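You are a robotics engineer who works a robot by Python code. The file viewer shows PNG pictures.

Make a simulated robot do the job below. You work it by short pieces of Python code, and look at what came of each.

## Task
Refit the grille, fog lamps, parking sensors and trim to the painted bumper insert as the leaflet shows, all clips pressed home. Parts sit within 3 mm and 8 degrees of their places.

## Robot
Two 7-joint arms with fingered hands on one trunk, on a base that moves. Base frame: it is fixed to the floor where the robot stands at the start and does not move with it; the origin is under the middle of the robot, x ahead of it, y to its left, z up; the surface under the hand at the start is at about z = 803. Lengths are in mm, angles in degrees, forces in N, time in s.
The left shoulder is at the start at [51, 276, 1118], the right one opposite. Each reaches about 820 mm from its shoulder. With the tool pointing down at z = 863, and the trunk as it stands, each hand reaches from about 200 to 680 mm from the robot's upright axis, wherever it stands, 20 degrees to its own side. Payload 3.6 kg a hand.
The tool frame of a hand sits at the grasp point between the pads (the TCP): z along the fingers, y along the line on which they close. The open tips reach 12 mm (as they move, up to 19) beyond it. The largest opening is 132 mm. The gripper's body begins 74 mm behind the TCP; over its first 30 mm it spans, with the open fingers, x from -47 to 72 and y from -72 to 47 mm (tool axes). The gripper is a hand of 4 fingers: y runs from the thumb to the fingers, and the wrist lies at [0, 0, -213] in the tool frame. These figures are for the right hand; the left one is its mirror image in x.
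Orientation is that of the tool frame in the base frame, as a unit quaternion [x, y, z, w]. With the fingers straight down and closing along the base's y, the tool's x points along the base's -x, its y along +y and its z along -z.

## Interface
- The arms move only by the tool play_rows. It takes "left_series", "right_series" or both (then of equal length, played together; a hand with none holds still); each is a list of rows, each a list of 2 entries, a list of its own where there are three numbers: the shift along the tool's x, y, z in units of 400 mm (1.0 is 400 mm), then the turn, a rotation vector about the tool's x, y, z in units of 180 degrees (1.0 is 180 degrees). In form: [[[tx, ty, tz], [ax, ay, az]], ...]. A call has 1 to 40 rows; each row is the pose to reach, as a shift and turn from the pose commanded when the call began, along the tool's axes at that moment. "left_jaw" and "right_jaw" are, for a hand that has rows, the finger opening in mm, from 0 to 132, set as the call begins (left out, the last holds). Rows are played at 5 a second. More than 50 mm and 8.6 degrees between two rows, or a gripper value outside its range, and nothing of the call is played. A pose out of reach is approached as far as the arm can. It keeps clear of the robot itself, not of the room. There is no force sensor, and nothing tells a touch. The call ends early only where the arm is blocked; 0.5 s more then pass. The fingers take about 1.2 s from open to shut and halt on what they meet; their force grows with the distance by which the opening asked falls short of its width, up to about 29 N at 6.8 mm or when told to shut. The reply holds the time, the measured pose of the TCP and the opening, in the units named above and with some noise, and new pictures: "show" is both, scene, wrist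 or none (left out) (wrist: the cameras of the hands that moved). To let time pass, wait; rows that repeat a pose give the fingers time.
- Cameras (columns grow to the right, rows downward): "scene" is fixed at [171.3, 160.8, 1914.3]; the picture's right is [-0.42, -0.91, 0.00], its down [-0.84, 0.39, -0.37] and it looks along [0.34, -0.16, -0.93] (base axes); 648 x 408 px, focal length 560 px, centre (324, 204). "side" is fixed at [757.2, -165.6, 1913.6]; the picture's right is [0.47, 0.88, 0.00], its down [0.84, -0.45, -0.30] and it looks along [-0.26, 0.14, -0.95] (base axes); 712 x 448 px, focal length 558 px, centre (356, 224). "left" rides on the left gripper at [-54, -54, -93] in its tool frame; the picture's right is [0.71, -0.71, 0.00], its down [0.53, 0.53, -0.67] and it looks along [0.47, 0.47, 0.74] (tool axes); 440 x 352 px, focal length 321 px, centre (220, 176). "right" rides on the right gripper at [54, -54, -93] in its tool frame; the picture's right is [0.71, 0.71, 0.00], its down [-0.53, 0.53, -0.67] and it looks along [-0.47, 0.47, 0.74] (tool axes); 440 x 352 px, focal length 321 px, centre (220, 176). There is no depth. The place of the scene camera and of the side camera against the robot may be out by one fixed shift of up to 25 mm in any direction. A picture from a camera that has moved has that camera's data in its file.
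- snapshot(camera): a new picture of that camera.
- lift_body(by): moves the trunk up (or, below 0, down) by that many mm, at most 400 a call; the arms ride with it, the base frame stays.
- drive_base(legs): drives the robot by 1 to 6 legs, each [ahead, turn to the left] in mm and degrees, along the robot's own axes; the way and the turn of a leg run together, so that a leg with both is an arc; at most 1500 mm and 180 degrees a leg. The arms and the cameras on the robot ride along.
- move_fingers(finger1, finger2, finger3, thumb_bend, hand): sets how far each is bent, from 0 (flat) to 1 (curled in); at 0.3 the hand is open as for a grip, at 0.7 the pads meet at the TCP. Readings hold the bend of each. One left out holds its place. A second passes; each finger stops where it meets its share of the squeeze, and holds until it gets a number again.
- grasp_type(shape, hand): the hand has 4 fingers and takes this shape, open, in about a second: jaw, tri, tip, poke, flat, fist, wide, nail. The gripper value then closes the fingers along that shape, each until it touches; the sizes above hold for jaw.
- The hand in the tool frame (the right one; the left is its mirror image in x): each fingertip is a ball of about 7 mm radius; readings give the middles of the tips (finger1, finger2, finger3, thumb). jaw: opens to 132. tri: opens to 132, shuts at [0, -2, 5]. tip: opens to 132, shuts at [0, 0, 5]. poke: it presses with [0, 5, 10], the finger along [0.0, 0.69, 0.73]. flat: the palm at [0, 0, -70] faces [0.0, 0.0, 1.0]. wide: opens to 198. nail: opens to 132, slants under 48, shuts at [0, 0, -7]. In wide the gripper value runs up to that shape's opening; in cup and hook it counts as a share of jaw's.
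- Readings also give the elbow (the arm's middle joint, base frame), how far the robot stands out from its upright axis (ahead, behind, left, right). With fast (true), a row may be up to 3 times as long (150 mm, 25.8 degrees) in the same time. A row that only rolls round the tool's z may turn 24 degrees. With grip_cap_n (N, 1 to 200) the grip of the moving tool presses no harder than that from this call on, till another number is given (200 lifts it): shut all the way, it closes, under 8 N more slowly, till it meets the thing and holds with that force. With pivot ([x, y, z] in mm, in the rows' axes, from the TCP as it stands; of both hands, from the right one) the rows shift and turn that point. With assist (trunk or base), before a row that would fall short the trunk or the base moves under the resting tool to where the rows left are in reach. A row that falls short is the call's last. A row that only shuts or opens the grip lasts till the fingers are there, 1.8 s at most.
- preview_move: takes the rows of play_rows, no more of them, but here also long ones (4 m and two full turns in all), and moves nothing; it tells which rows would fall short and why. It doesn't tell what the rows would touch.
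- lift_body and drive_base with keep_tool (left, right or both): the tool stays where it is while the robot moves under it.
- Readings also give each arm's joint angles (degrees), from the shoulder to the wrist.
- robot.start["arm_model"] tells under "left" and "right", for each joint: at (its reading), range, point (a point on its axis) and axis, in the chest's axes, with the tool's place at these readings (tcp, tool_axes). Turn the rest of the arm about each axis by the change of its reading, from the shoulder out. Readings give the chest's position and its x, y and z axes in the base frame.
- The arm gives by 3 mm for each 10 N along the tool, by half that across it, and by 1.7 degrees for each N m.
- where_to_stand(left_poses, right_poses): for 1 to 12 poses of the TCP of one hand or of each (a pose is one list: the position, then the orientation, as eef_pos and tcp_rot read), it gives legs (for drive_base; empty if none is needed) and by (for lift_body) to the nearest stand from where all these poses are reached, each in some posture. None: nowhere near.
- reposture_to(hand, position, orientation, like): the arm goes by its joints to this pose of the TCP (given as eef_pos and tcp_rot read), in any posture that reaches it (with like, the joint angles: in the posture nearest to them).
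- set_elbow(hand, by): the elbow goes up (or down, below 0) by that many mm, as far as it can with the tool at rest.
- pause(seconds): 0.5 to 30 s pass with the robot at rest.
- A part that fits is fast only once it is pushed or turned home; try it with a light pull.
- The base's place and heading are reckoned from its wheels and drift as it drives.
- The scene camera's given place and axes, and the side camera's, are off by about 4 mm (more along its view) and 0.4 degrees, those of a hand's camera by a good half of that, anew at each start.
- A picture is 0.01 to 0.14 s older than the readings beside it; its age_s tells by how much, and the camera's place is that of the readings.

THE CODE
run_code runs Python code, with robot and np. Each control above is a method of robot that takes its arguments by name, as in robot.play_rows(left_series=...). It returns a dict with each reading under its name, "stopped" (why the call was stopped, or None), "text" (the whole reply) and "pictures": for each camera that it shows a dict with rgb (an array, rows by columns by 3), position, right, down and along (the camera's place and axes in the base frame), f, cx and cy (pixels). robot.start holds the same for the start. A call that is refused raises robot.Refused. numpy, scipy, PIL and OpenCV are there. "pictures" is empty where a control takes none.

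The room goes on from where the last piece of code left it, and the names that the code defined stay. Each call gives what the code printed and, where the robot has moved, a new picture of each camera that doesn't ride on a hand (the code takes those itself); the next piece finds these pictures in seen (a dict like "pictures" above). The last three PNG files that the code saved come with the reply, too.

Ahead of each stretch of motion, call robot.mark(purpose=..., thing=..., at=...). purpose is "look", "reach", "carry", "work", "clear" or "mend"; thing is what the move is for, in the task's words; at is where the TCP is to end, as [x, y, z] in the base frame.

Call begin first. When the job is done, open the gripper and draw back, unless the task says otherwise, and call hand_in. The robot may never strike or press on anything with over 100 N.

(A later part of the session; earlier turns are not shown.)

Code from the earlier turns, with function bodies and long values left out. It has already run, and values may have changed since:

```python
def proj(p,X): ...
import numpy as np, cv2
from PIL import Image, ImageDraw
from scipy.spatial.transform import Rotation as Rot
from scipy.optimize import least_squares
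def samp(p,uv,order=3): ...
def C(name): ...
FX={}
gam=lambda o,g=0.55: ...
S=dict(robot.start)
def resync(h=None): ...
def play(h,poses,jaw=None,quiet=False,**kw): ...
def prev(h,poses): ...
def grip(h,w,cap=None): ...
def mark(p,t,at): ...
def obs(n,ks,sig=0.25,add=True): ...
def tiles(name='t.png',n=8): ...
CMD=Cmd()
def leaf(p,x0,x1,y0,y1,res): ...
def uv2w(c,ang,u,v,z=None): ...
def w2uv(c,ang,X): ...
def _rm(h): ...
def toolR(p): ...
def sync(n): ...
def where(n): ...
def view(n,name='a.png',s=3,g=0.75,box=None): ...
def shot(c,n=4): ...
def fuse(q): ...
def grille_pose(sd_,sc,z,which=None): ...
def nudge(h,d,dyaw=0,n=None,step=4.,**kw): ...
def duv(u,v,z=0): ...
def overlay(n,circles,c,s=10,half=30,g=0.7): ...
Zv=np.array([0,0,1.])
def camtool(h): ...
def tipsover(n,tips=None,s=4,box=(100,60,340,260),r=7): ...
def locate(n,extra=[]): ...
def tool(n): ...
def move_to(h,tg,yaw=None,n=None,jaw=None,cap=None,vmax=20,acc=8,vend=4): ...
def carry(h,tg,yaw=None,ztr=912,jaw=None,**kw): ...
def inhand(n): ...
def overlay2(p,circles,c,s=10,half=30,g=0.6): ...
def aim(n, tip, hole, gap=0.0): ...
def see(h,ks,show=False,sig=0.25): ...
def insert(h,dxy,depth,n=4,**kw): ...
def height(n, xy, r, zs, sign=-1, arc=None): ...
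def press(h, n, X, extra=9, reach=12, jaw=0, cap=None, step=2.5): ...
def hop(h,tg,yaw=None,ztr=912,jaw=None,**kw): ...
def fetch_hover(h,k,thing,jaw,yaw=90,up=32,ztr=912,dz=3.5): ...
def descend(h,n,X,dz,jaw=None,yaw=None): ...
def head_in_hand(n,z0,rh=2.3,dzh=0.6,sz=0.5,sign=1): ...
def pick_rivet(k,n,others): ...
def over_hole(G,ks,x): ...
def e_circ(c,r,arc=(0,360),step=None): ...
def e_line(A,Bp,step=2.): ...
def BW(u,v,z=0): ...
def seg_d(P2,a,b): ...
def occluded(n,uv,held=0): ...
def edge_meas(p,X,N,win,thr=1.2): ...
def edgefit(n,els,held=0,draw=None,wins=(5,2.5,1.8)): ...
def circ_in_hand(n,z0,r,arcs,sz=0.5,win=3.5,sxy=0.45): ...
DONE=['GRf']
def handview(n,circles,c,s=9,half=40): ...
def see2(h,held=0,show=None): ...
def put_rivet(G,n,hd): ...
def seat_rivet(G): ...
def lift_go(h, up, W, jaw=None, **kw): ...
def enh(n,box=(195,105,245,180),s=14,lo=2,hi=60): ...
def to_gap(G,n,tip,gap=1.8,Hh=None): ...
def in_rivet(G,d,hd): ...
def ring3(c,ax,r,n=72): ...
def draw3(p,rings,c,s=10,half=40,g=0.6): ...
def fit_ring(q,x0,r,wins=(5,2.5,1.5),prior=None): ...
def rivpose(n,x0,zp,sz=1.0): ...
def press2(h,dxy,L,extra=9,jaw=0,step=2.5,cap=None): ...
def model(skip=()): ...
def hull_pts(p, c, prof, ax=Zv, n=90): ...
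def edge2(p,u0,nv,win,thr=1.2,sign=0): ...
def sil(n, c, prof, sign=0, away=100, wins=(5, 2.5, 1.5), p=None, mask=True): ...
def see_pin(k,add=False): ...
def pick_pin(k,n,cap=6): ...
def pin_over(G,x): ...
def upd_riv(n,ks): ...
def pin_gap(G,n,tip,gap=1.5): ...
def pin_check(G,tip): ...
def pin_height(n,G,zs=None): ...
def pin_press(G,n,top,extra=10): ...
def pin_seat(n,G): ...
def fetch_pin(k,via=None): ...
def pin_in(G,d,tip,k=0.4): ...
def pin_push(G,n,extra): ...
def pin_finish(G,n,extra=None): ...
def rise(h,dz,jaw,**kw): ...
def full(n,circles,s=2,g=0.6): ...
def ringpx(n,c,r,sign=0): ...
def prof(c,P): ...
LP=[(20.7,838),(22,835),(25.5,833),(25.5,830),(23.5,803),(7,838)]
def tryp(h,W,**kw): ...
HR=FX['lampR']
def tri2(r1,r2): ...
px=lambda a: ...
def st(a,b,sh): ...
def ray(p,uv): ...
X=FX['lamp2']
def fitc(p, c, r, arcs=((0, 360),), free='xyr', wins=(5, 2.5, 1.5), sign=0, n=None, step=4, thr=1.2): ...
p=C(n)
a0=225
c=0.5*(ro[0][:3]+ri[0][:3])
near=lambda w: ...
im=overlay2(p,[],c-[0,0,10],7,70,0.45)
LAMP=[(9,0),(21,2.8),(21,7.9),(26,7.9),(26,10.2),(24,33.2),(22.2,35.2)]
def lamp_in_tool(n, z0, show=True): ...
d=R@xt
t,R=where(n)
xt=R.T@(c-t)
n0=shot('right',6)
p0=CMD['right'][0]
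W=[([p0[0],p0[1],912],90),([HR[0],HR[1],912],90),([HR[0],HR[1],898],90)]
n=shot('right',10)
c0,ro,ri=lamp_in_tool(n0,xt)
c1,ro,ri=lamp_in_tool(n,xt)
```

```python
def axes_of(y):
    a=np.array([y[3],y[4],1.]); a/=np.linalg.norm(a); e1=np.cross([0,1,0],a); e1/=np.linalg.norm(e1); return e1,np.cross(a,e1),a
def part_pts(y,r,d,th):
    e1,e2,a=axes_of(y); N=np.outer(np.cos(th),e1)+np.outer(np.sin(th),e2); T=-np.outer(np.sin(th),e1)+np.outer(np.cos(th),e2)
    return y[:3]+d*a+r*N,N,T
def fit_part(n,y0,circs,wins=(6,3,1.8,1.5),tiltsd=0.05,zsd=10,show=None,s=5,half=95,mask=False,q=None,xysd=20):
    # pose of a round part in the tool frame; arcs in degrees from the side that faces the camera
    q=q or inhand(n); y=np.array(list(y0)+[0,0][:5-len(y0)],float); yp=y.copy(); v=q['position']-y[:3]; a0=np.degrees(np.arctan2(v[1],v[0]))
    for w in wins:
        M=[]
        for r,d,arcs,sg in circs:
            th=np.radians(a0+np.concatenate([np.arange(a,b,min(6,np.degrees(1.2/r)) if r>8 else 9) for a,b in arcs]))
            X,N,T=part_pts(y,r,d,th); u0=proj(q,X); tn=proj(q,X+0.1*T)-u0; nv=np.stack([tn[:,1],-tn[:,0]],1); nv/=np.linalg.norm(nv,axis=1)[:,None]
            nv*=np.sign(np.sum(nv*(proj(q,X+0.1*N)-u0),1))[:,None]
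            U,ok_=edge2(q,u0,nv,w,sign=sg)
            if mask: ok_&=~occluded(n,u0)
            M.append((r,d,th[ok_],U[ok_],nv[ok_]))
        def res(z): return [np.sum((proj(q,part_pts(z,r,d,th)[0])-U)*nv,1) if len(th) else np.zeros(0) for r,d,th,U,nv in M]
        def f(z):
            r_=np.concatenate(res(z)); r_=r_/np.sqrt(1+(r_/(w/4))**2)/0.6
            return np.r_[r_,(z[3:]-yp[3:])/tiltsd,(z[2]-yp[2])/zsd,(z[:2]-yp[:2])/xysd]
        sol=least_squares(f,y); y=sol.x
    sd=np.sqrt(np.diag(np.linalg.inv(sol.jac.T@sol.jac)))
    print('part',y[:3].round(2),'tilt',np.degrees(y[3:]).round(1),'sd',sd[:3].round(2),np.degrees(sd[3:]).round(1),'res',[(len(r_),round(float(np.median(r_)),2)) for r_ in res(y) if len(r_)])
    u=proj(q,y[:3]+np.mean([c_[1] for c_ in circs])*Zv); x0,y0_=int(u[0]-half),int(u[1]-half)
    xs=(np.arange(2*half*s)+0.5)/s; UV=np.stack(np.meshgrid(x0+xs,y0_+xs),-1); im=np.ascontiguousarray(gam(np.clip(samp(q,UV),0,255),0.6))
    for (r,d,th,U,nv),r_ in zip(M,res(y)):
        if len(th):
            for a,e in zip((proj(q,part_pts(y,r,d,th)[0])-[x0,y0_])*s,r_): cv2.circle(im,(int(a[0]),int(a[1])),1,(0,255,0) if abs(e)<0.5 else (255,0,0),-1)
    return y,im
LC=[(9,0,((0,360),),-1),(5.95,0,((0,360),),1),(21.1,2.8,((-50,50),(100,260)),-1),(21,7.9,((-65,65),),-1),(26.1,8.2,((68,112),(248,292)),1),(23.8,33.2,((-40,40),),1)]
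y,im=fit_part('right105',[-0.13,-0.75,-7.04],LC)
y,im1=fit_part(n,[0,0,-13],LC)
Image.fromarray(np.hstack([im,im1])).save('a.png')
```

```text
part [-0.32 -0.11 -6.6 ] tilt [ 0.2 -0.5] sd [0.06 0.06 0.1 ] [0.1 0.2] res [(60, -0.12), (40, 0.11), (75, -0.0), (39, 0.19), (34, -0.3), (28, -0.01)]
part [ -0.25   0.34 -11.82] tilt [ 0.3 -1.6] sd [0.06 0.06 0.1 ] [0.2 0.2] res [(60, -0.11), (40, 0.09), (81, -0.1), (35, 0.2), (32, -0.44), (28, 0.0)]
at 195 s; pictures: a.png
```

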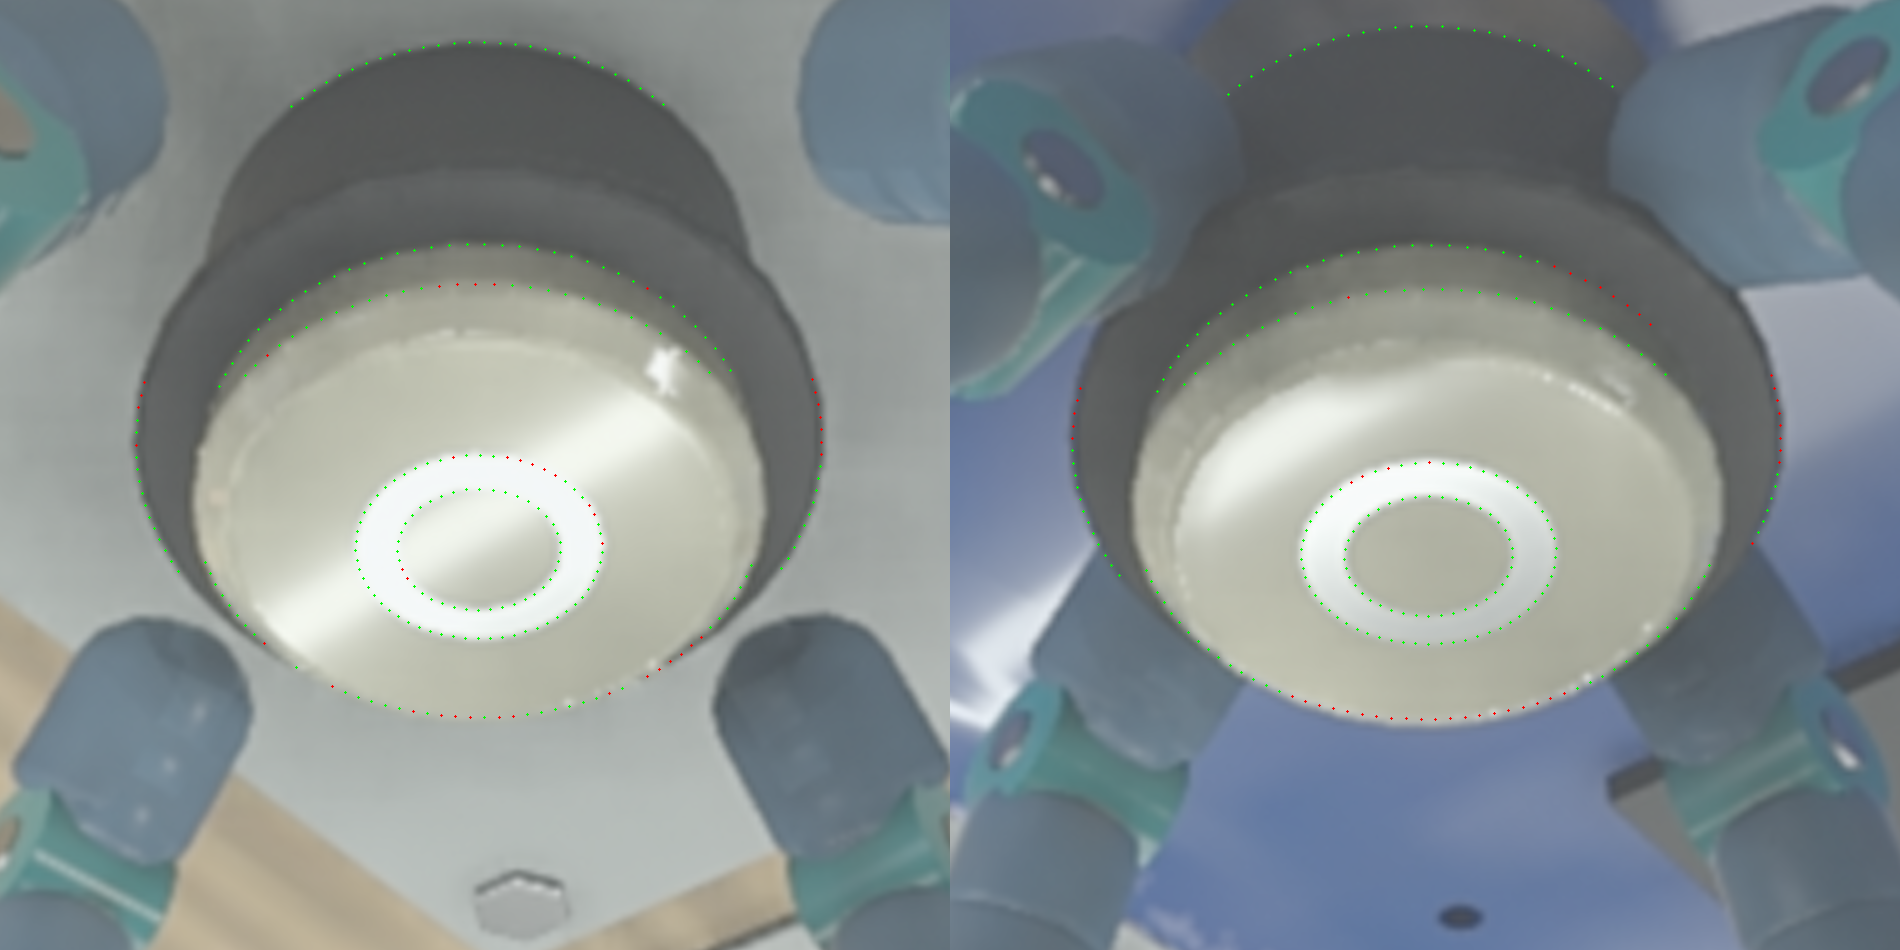

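```python
import copy
def hide(n,els,solids):
    # drops model points hidden behind held solids [(centre in tool, r)]
    q=inhand(n); p=C(n); P=[]
    for c_,r_ in solids:
        th=np.radians(np.arange(0,360,10)); P.append(proj(q,np.array(c_)+r_*np.stack([np.cos(th),np.sin(th),0*th],1)))
    hull=cv2.convexHull(np.concatenate(P).astype(np.float32)); out=[]
    for X,N in els:
        u=proj(p,X); k=np.array([cv2.pointPolygonTest(hull,(float(a[0]),float(a[1])),True)<-4 for a in u])
        if k.sum(): out.append((X[k],N[k]))
    return out
E=model(DONE); print(type(E[0]),len(E[0]),[np.shape(a) for a in E[0]])
sol=[(y[:3]+d_*axes_of(y)[2],r_) for r_,d_ in LAMP]
im=edgefit(n,hide(n,E,sol),0); where(n); Image.fromarray(im).save('a.png')
bot=y[:3]+35.2*axes_of(y)[2]; d=aim(n,bot,HR,0)
```

```text
<class 'tuple'> 2 [(24, 3), (24, 3)]
edgefit right107 pn [ 0.27 -0.45 -0.25 -0.03  0.01 -0.03] sd [0.17 0.17 0.3 ] n 76 good 66 rms 0.21
right107 tool [ 409.08 -256.79  897.59] d [-0.58  0.64 -0.41] drot [ 0.48  0.04 -0.2 ]
aim [  0.55  -0.22 -14.14]
at 195 s; pictures: a.png
```

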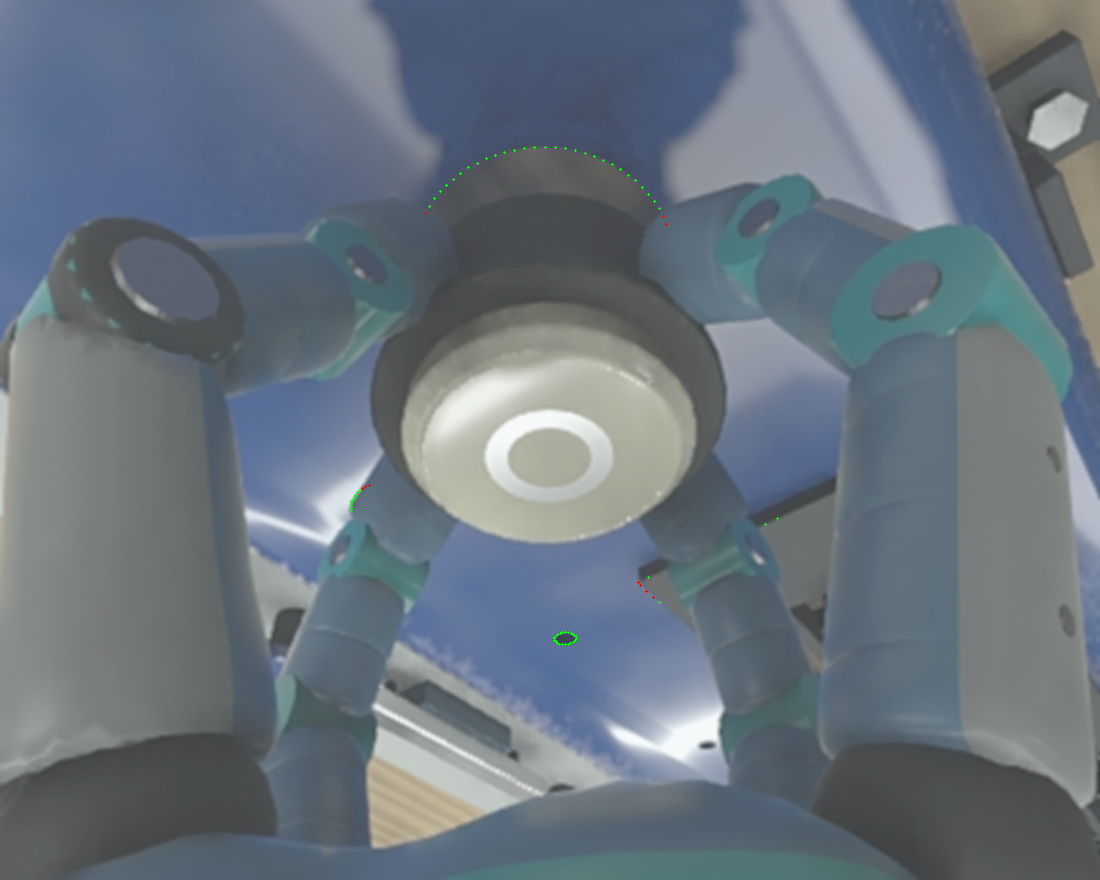

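```python
def align(h,n,y,depth,H,gap,k=1.0,rows_=3,level=True,dyaw=0,**kw):
    # brings the point `depth` down the part's axis to `gap` over H, with the axis upright
    t,R=tool(n); a=axes_of(y)[2]; b=y[:3]+depth*a; aw=R@a; rv=np.cross(aw,[0,0,-1.]) if level else np.zeros(3)
    rv=rv+np.array([0,0,np.radians(dyaw)])
    Q=Rot.from_rotvec(rv).as_matrix(); d=np.array(H)+[0,0,gap]-(t+R@b); d[:2]*=k; sh=d+R@b-Q@R@b
    print('align',d.round(2),'turn',np.degrees(rv).round(2)); p0,R0=CMD[h]
    fr=np.linspace(0,1,rows_+1)[1:]; fl=np.minimum(1,fr*1.5)
    r=play(h,[(p0+np.r_[sh[:2]*f2,sh[2]*f],Rot.from_rotvec(rv*f2).as_matrix()@R0) for f,f2 in zip(fr,fl)],**kw)
    if r['stopped']: resync(h)
    return r
def lamp_look(H,y):
    n=shot('right',10); y,im1=fit_part(n,y,LC,s=4,half=110); sol=[(y[:3]+d_*axes_of(y)[2],r_) for r_,d_ in LAMP]
    im=edgefit(n,hide(n,model(DONE),sol),0); t,R=where(n); bot=y[:3]+35.2*axes_of(y)[2]; d=aim(n,bot,H,0); print('lean',np.degrees(R@axes_of(y)[2])[:2],S['right_fingertips'])
    Image.fromarray(np.hstack([im1,im])).save('a.png'); return n,y,d
align('right',n,y,35.2,HR,2.5,k=0.7)
n,y,d=lamp_look(HR,y)
```

```text
align [  0.38  -0.15 -11.64] turn [ 1.08 -0.36  0.  ]
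right t 196.4 pos [ 410.5 -257.2  886.2] err [ 0.6   0.82 -0.17] rot err [ 0.3   0.02 -0.11] yaw 89.9 w 45.7 stop None
part [ -0.24   0.33 -11.85] tilt [ 0.4 -1.6] sd [0.07 0.06 0.1 ] [0.2 0.2] res [(60, -0.11), (40, 0.09), (81, -0.11), (33, 0.28), (33, -0.45), (28, -0.03)]
edgefit right108 pn [-0.37 -0.3  -0.07 -0.    0.01 -0.01] sd [0.16 0.16 0.31] n 55 good 50 rms 0.18
right108 tool [ 410.53 -257.22  885.8 ] d [ 0.63  0.8  -0.57] drot [ 0.28  0.01 -0.13]
aim [-1.01 -0.09 -2.37]
lean [-0.02 -0.27] [[28.1, 0.9, 3.1], [0.0, 28.3, 5.1], [-28.1, -0.9, 5.2], [-0.3, -28.5, 4.2]]
at 196 s; pictures: scene, side, a.png
```

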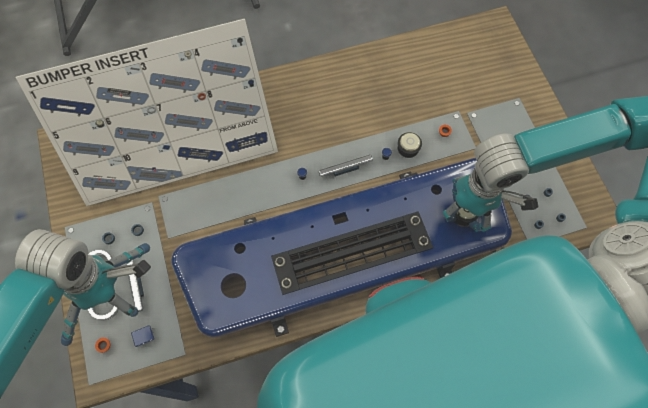

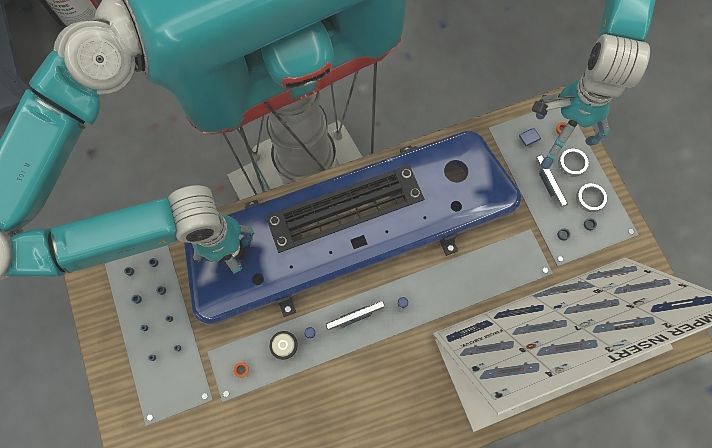

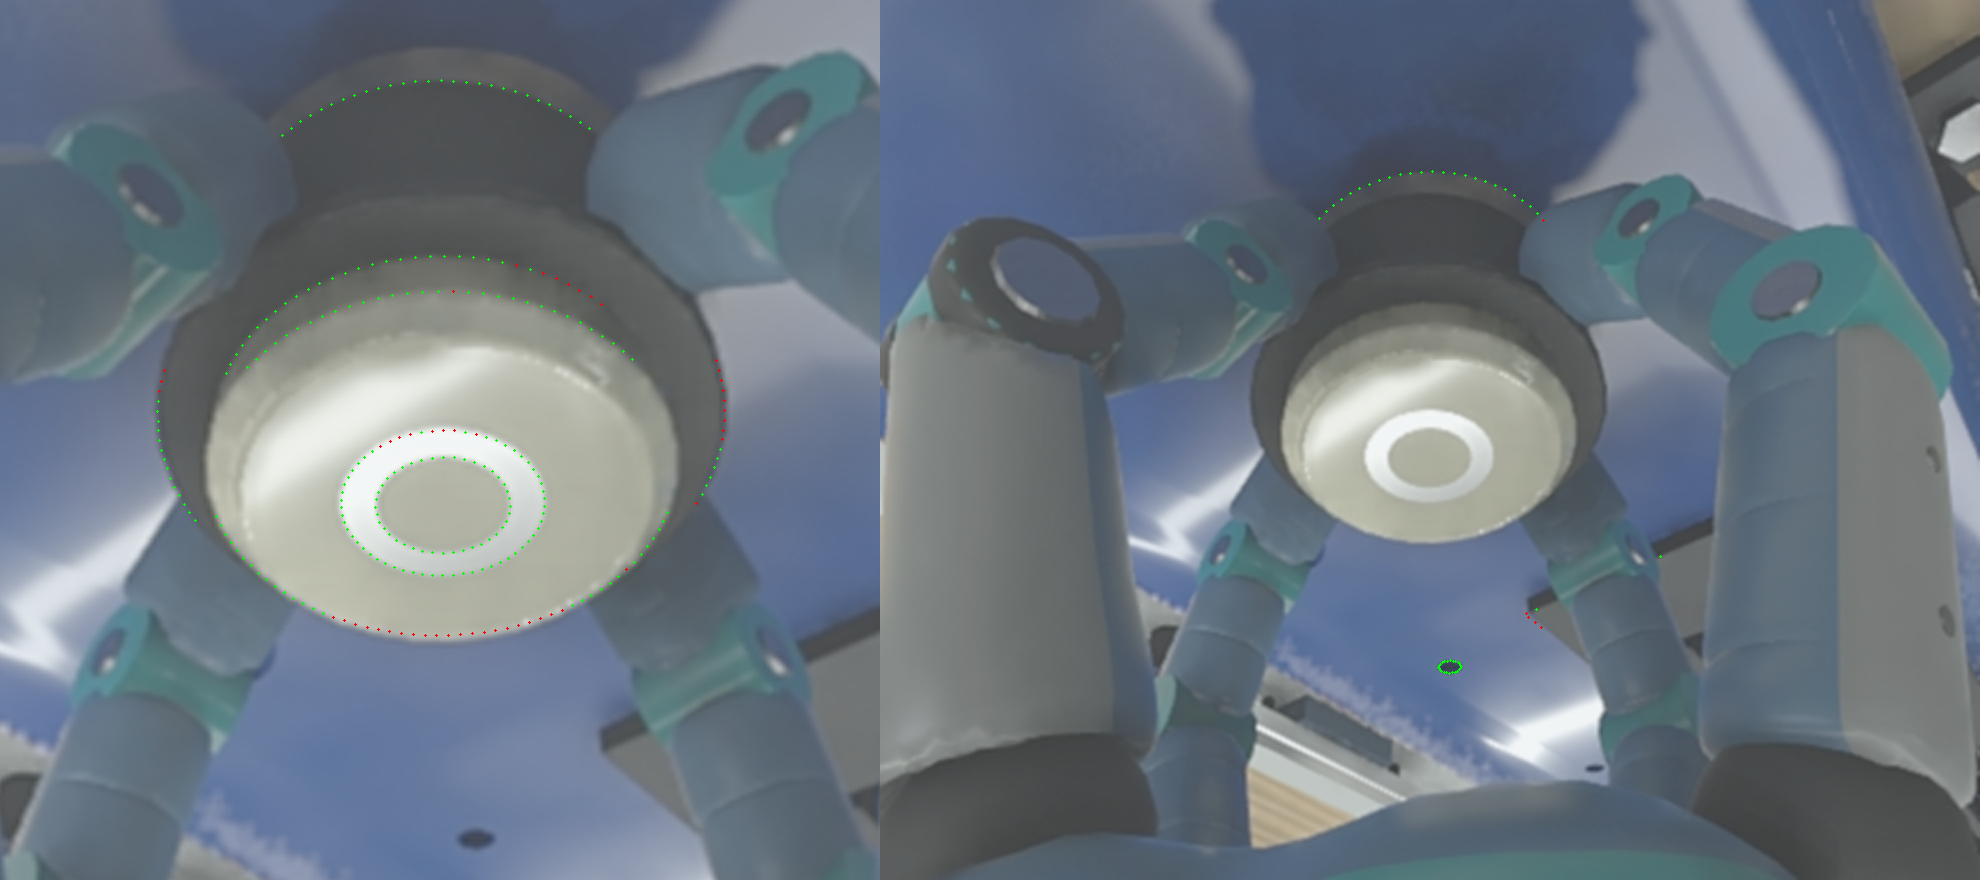

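```python
p0,R0=CMD['right']; dd=np.r_[d[:2]*0.55,0]; L=-d[2]+9.8
r=play('right',[(p0+dd-[0,0,z],R0) for z in(1.0,3.5,6,9,L)])
n,y,d=lamp_look(HR,y)
```

```text
right t 197.7 pos [ 408.9 -257.2  874.1] err [-0.45  0.87 -0.09] rot err [ 0.3   0.02 -0.11] yaw 89.9 w 45.7 stop None
part [ -0.36   0.43 -11.68] tilt [ 0.2 -1.5] sd [0.13 0.12 0.2 ] [0.3 0.3] res [(60, -0.19), (40, 0.09), (81, -0.11), (33, 0.1), (33, -0.72), (2, -0.23)]
edgefit right109 pn [ 0.19 -0.31 -0.12 -0.01 -0.   -0.02] sd [0.43 0.44 0.38] n 32 good 26 rms 0.24
right109 tool [ 409.41 -257.2   873.79] d [ 0.07  0.87 -0.4 ] drot [ 0.28  0.01 -0.15]
aim [-0.13 -0.31  9.8 ]
lean [ 0.15 -0.11] [[28.1, 0.9, 3.1], [0.0, 28.3, 5.1], [-28.1, -0.9, 5.2], [-0.3, -28.5, 4.2]]
at 198 s; pictures: scene, side, a.png
```

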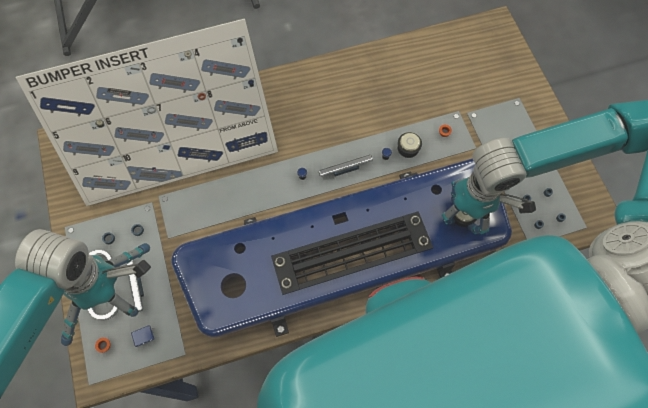

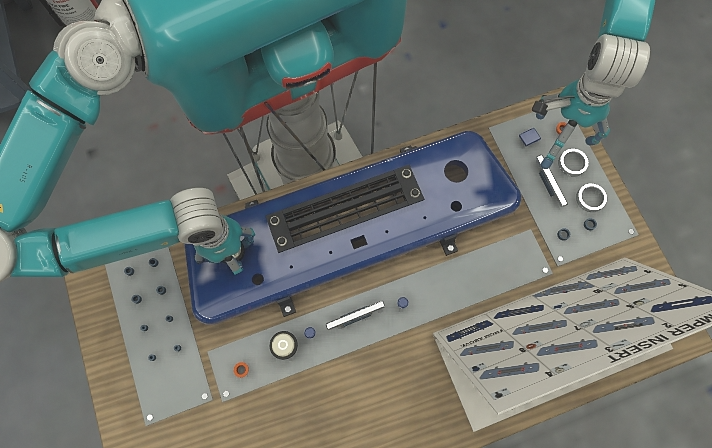

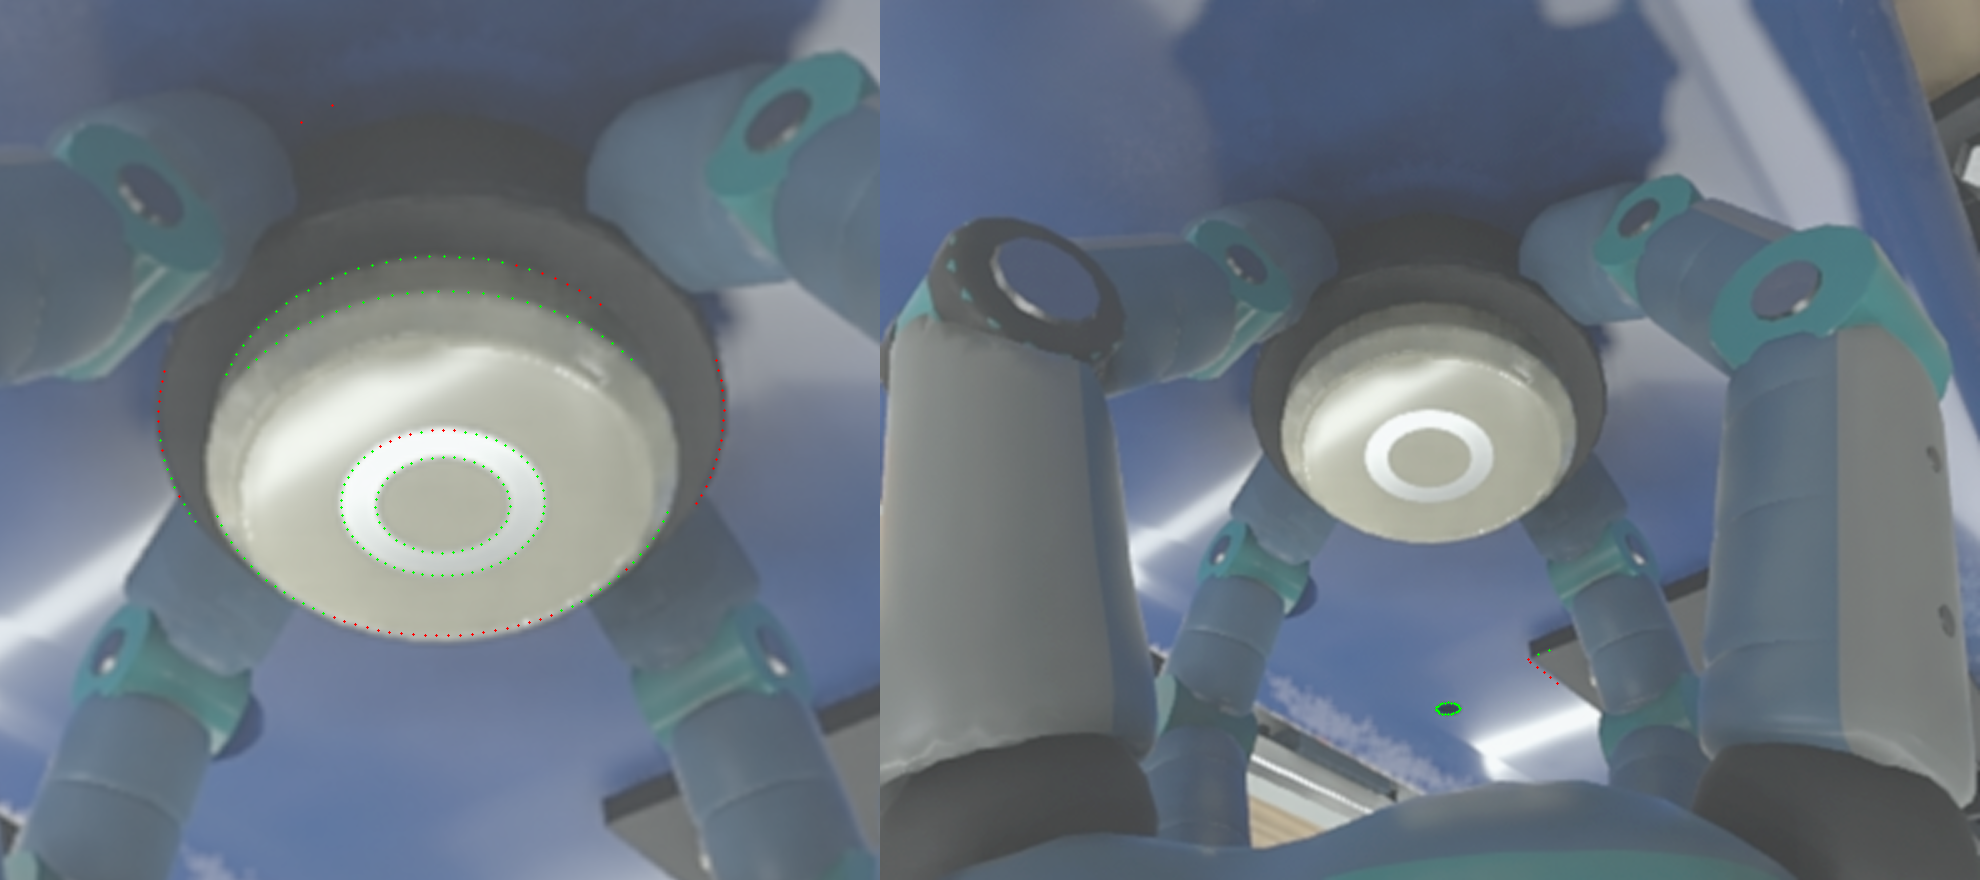

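```python
mark('work','fog lamp',[HR[0],HR[1],882])
grip('right',60); print(S['right_fingertips'])
n=shot('right',8); view(n,'a.png',2,0.6)
```

```text
right t 198.9 pos [ 408.7 -257.3  874.5] err [-0.65  0.77  0.31] rot err [ 0.3   0.02 -0.11] yaw 89.9 w 60.5 stop None
[[35.7, -0.4, 4.7], [0.5, 36.8, 5.2], [-36.5, -0.4, 4.6], [0.1, -36.0, 5.2]]
at 199 s; pictures: scene, side, a.png
```

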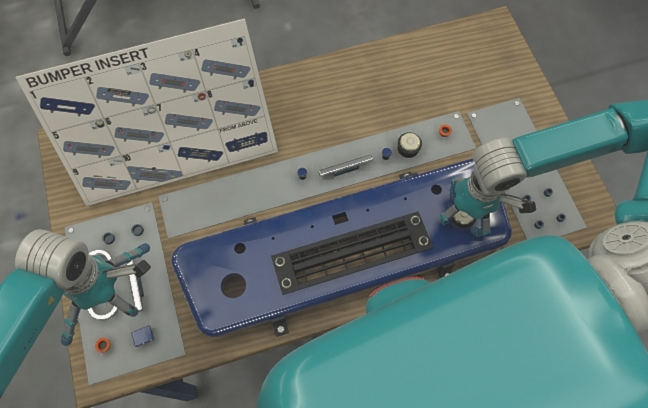

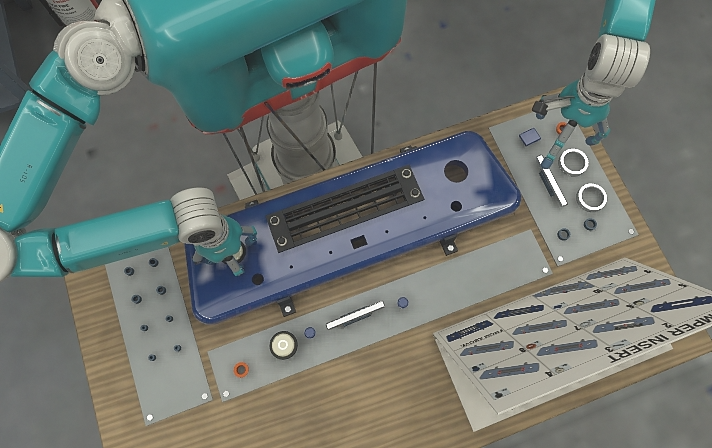

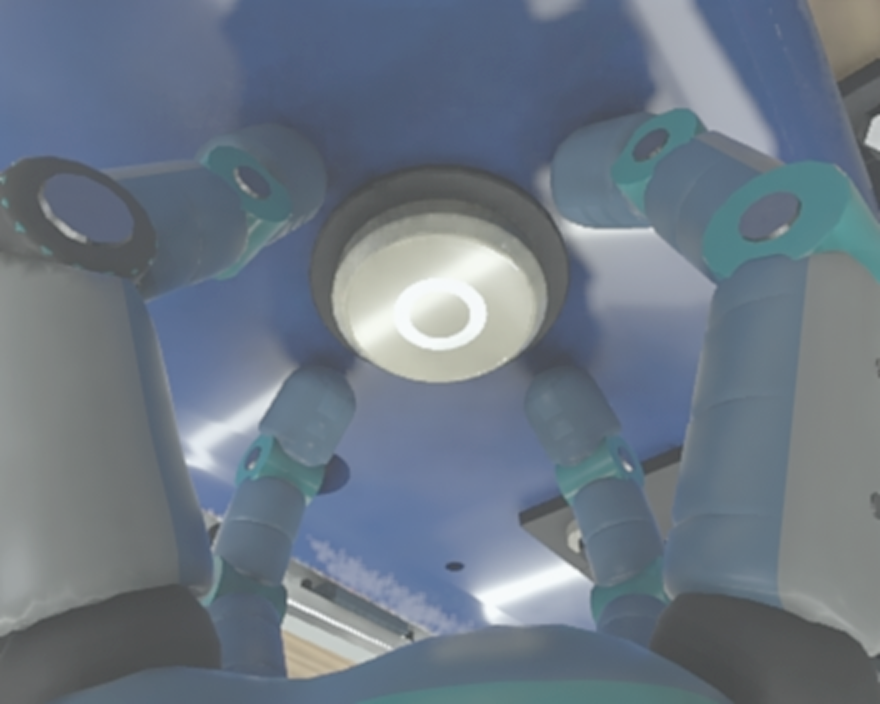

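```python
LC2=LC[:5]
def lamp_seat(n,H,skip,z0=2):
    t,R=tool(n); y0=R.T@(H+[0,0,10.2+z0]-t)
    y,im1=fit_part(n,y0,LC2,s=4,half=110,mask=True); sol=[(y[:3]+d_*axes_of(y)[2],r_) for r_,d_ in LAMP[:5]]
    im=edgefit(n,hide(n,model(DONE+skip),sol),0); t,R=where(n); top=t+R@y[:3]; print('top over hole',top-H,'lean',np.degrees(R@axes_of(y)[2])[:2])
    Image.fromarray(np.hstack([im1,im])).save('a.png'); return top
top=lamp_seat(n,HR,['lampR'],4)
```

```text
part [-0.54  0.65  3.2 ] tilt [ 0.4 -1.3] sd [0.13 0.12 0.25] [0.3 0.3] res [(60, -0.2), (39, 0.21), (81, -0.01), (32, 0.08), (22, -1.06)]
edgefit right110 pn [ 0.13 -0.41 -0.1  -0.01  0.01 -0.03] sd [0.38 0.31 0.34] n 55 good 45 rms 0.21
right110 tool [ 409.14 -257.36  874.2 ] d [-0.2   0.71  0.01] drot [ 0.28  0.02 -0.16]
top over hole [ 0.03  0.8  10.93] lean [-0.01  0.06]
at 199 s; pictures: a.png
```

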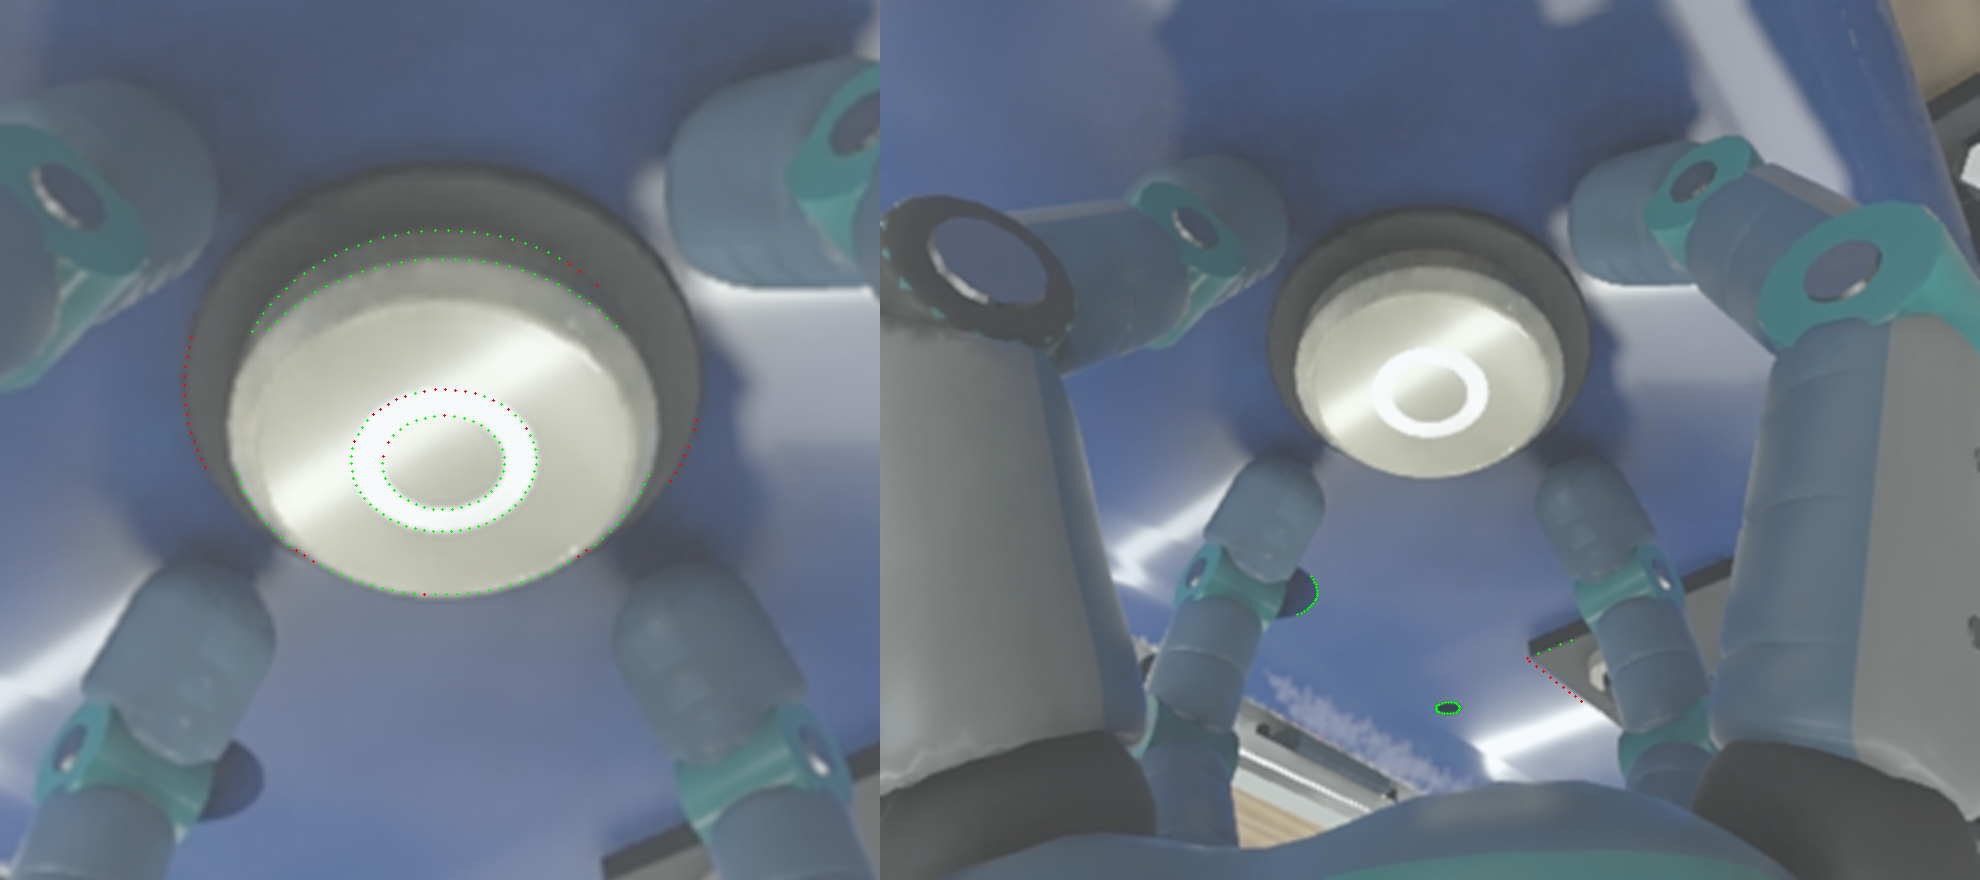

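```python
def push_top(h,n,top,extra=10,clear=3.5,jaw=0,k=0.7,wait=3):
    t,R=tool(n); p0,R0=CMD[h]; up=top[2]+12+clear-t[2]; d=np.r_[(top[:2]-t[:2])*k,0]
    if up>0.5: play(h,[(p0+d*f+[0,0,up*f],R0) for f in(0.5,1)]); p0,R0=CMD[h]; d=np.zeros(3); L=clear+extra
    else: L=t[2]-top[2]-12+extra
    zs=[0.1*i for i in range(wait)]+list(np.linspace(0.1*wait,L,int(np.ceil(L/2.8))+1)[1:])
    r=play(h,[(p0+d-[0,0,z],R0) for z in zs],jaw=jaw,grip_cap_n=29); print(S[h+'_fingertips'])
    if r['stopped']: resync(h)
    return r
push_top('right',n,np.r_[HR[:2],top[2]],10,wait=3)
n=shot('right',6); im=edgefit(n,model(DONE+['lampR']),28); t,R=where(n); print('TCP over hole',t-HR); Image.fromarray(im).save('a.png')
```

```text
right t 199.8 pos [ 410.5 -259.5  886.4] err [ 0.79 -1.38 -0.11] rot err [ 0.3   0.02 -0.11] yaw 89.9 w 61.1 stop None
right t 203.6 pos [ 411.4 -257.5  883.9] err [ 1.69  0.62 10.89] rot err [ 0.3  -0.56 -0.12] yaw 89.9 w 0.0 stop None
[[5.4, -0.1, 4.4], [-0.1, 4.2, 4.9], [-6.2, 0.4, 4.9], [-0.4, -3.8, 4.9]]
edgefit right111 pn [-0.15  0.11 -0.24 -0.    0.02  0.  ] sd [0.24 0.31 0.29] n 36 good 36 rms 0.19
right111 tool [ 411.38 -257.41  883.5 ] d [ 1.66  0.71 10.5 ] drot [ 0.23 -0.53 -0.07]
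TCP over hole [ 1.71  0.02 23.42]
at 204 s; pictures: scene, side, a.png
```

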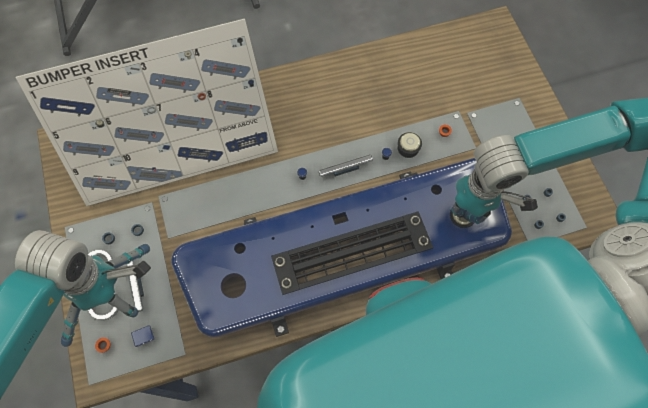

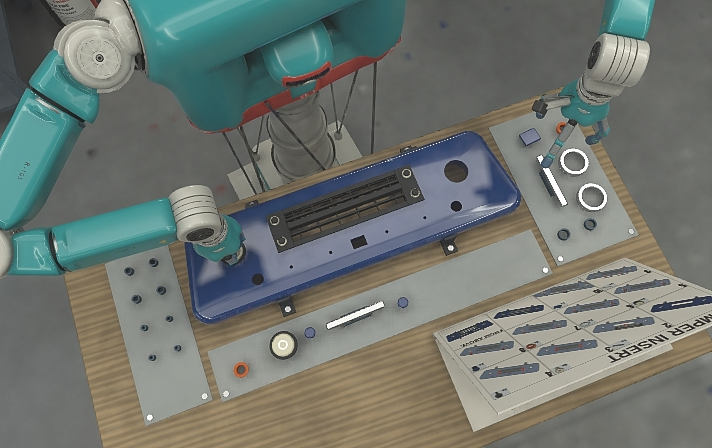

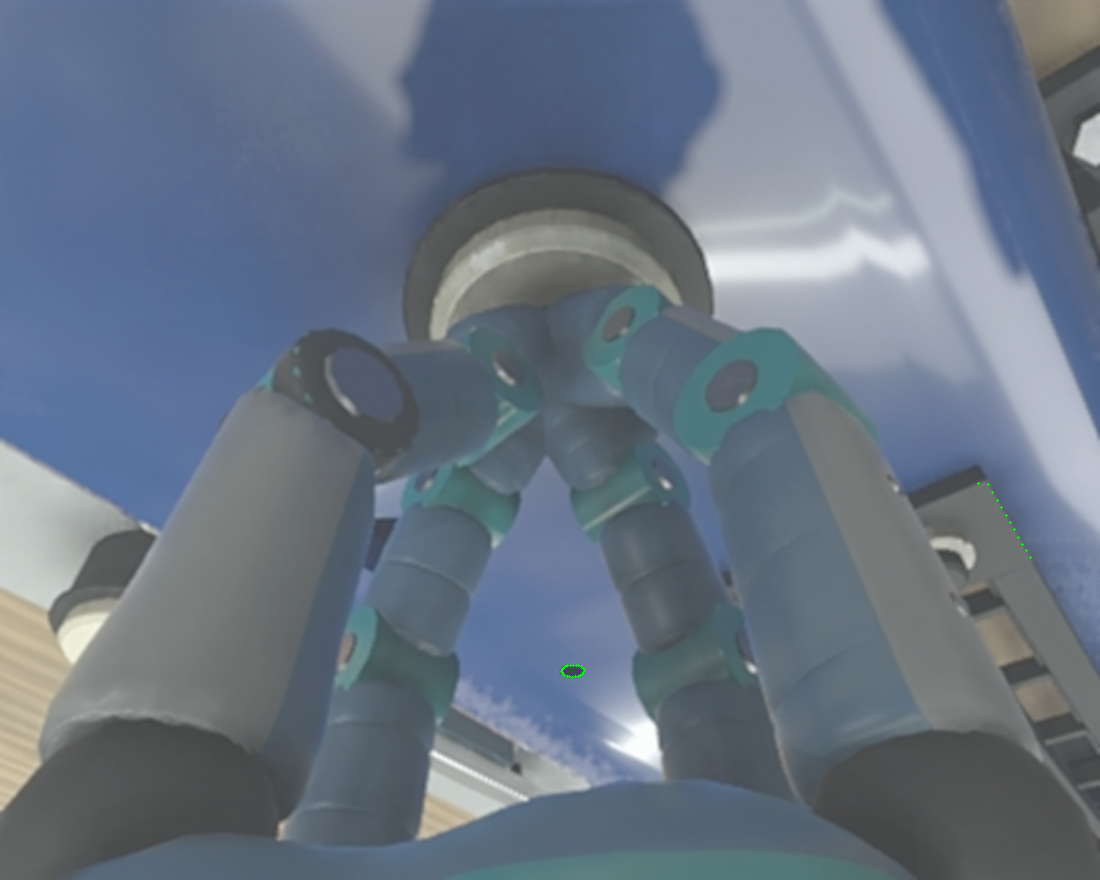

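```python
DONE.append('lampR')
X=FX['lamp1']; mark('reach','fog lamp',[X[0],X[1],832]); p0=CMD['right'][0]
W=[([p0[0],p0[1],905],90),([X[0],X[1],905],90),([X[0],X[1],866],90)]
lift_go('right',[7,16],W,jaw=66,rad=35); print(S['right_fingertips'])
n=shot('right',8); t,R=where(n); y,im=fit_part(n,R.T@(X-t),LC,s=5,half=80); print(t+R@y[:3]-X)
Image.fromarray(np.hstack([im,full(n,prof(X,LP),s=2.5)[:800]])).save('a.png')
```

```text
right t 206.5 pos [ 610.  -248.2  865.4] err [ 0.14  1.73 -0.6 ] rot err [ 0.23 -0.   -0.23] yaw 89.8 w 65.5 stop None
[[39.3, 0.0, 5.5], [0.1, 39.5, 4.7], [-39.8, 0.4, 5.5], [-0.1, -38.4, 4.9]]
right112 tool [ 609.61 -248.71  865.42] d [-0.24  1.22 -0.58] drot [ 0.23 -0.01 -0.22]
part [ 0.44 -0.81 27.1 ] tilt [ 0.2 -0.3] sd [0.07 0.06 0.16] [0.2 0.2] res [(60, -0.09), (40, 0.3), (80, 0.06), (33, 0.1), (34, -0.29), (28, -0.0)]
[-0.68  0.52  0.4 ]
at 206 s; pictures: scene, side, a.png
```

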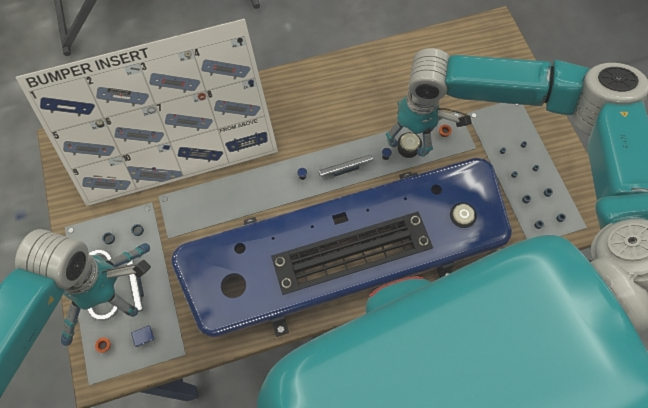

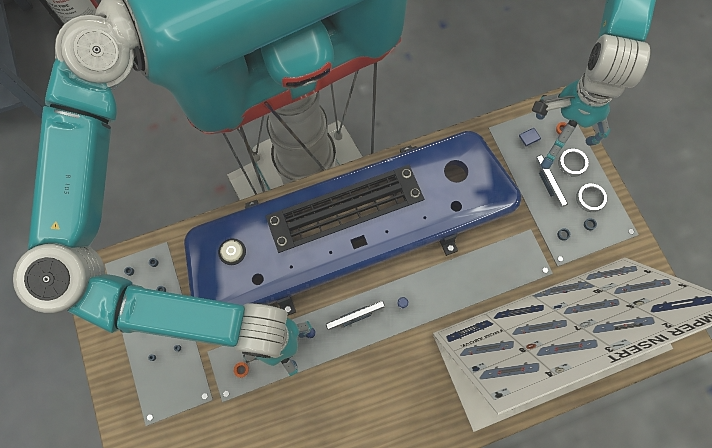

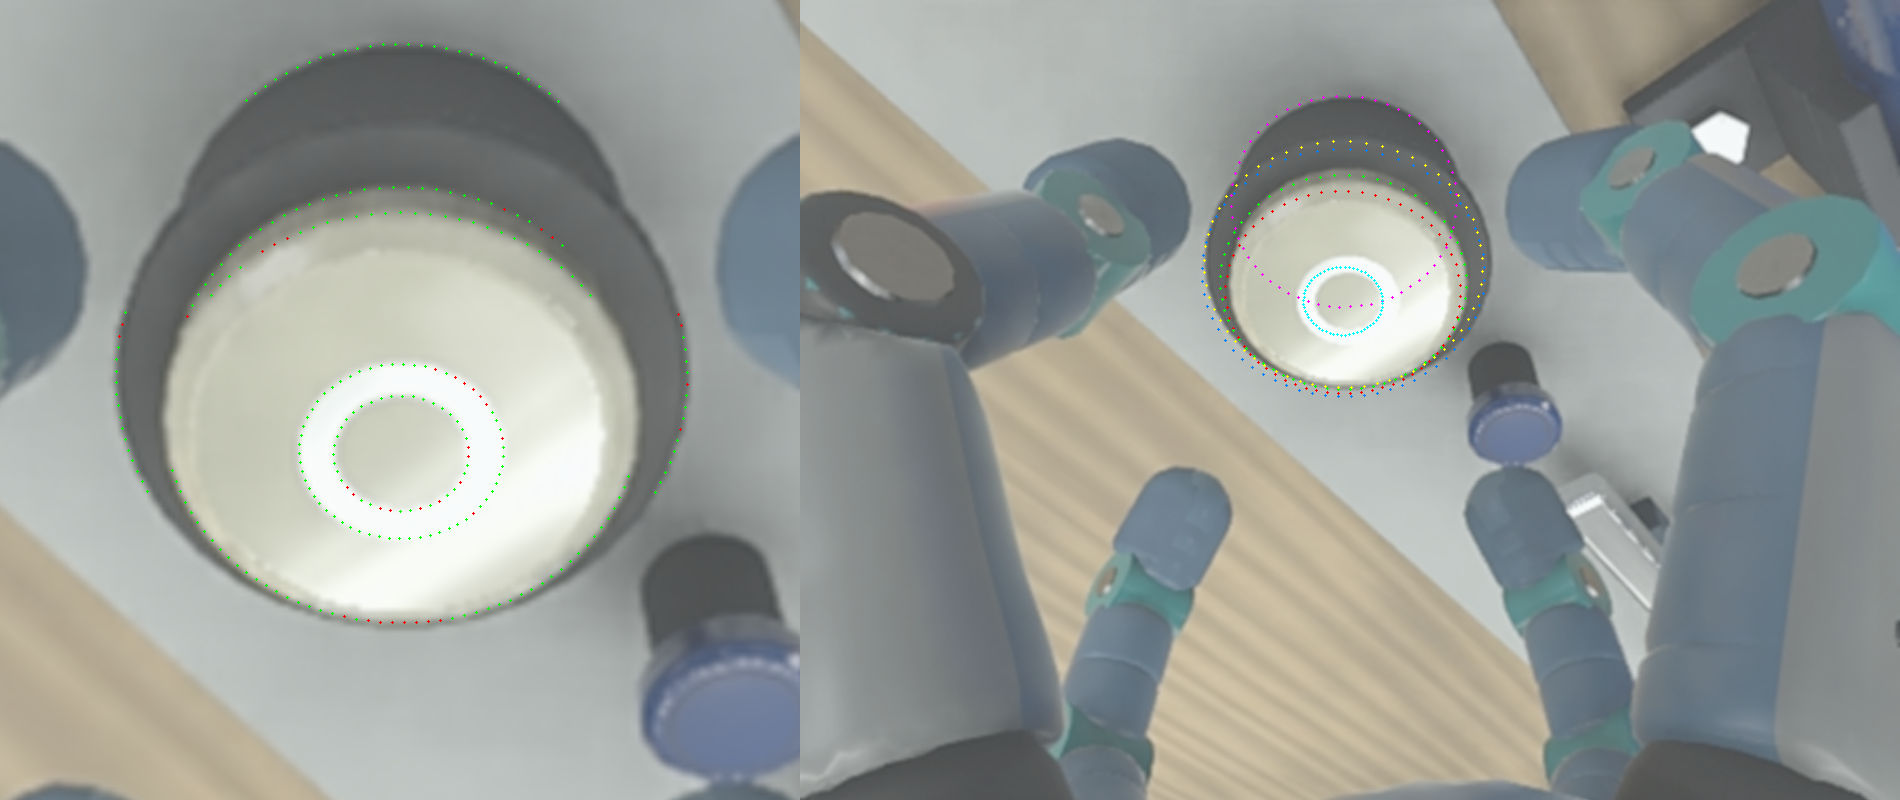

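```python
d=R@y[:3]; L=y[2]+6.4; p0,R0=CMD['right']
Rz=lambda a:Rot.from_rotvec([0,0,np.radians(a)]).as_matrix()
ps=[(p0+np.r_[d[:2]*min(1,a/24),-z],Rz(a)@R0) for a,z in((8,2),(16,5),(24,9),(32,13),(40,18),(40,24),(40,L-4),(40,L))]
print(prev('right',ps)[:60]); play('right',ps)
n=shot('right',8); t,R=where(n); y,im=fit_part(n,[0,0,-6.4],LC,s=4,half=110); print(t+R@y[:3]-X,S['right_fingertips'])
Image.fromarray(np.hstack([im,full(n,[],s=2.5)])).save('a.png')
```

```text
every row is in reach
right fingertips at the last pose, as 
right t 208.4 pos [ 609.5 -251.6  833.5] err [ 0.08 -0.97  1.  ] rot err [ 0.    0.   -0.01] yaw 130.0 w 65.5 stop None
right113 tool [ 610.47 -250.    833.03] d [1.05 0.63 0.53] drot [-0.03  0.04  0.  ]
part [-0.69  0.11 -6.01] tilt [ 0.1 -0.1] sd [0.06 0.06 0.1 ] [0.2 0.2] res [(60, -0.1), (40, 0.09), (78, -0.03), (38, 0.14), (34, -0.36), (28, 0.01)]
[1.07 0.46 1.12] [[39.3, 0.0, 5.5], [0.1, 39.5, 4.7], [-39.8, 0.4, 5.5], [-0.1, -38.4, 4.9]]
at 208 s; pictures: scene, side, a.png
```

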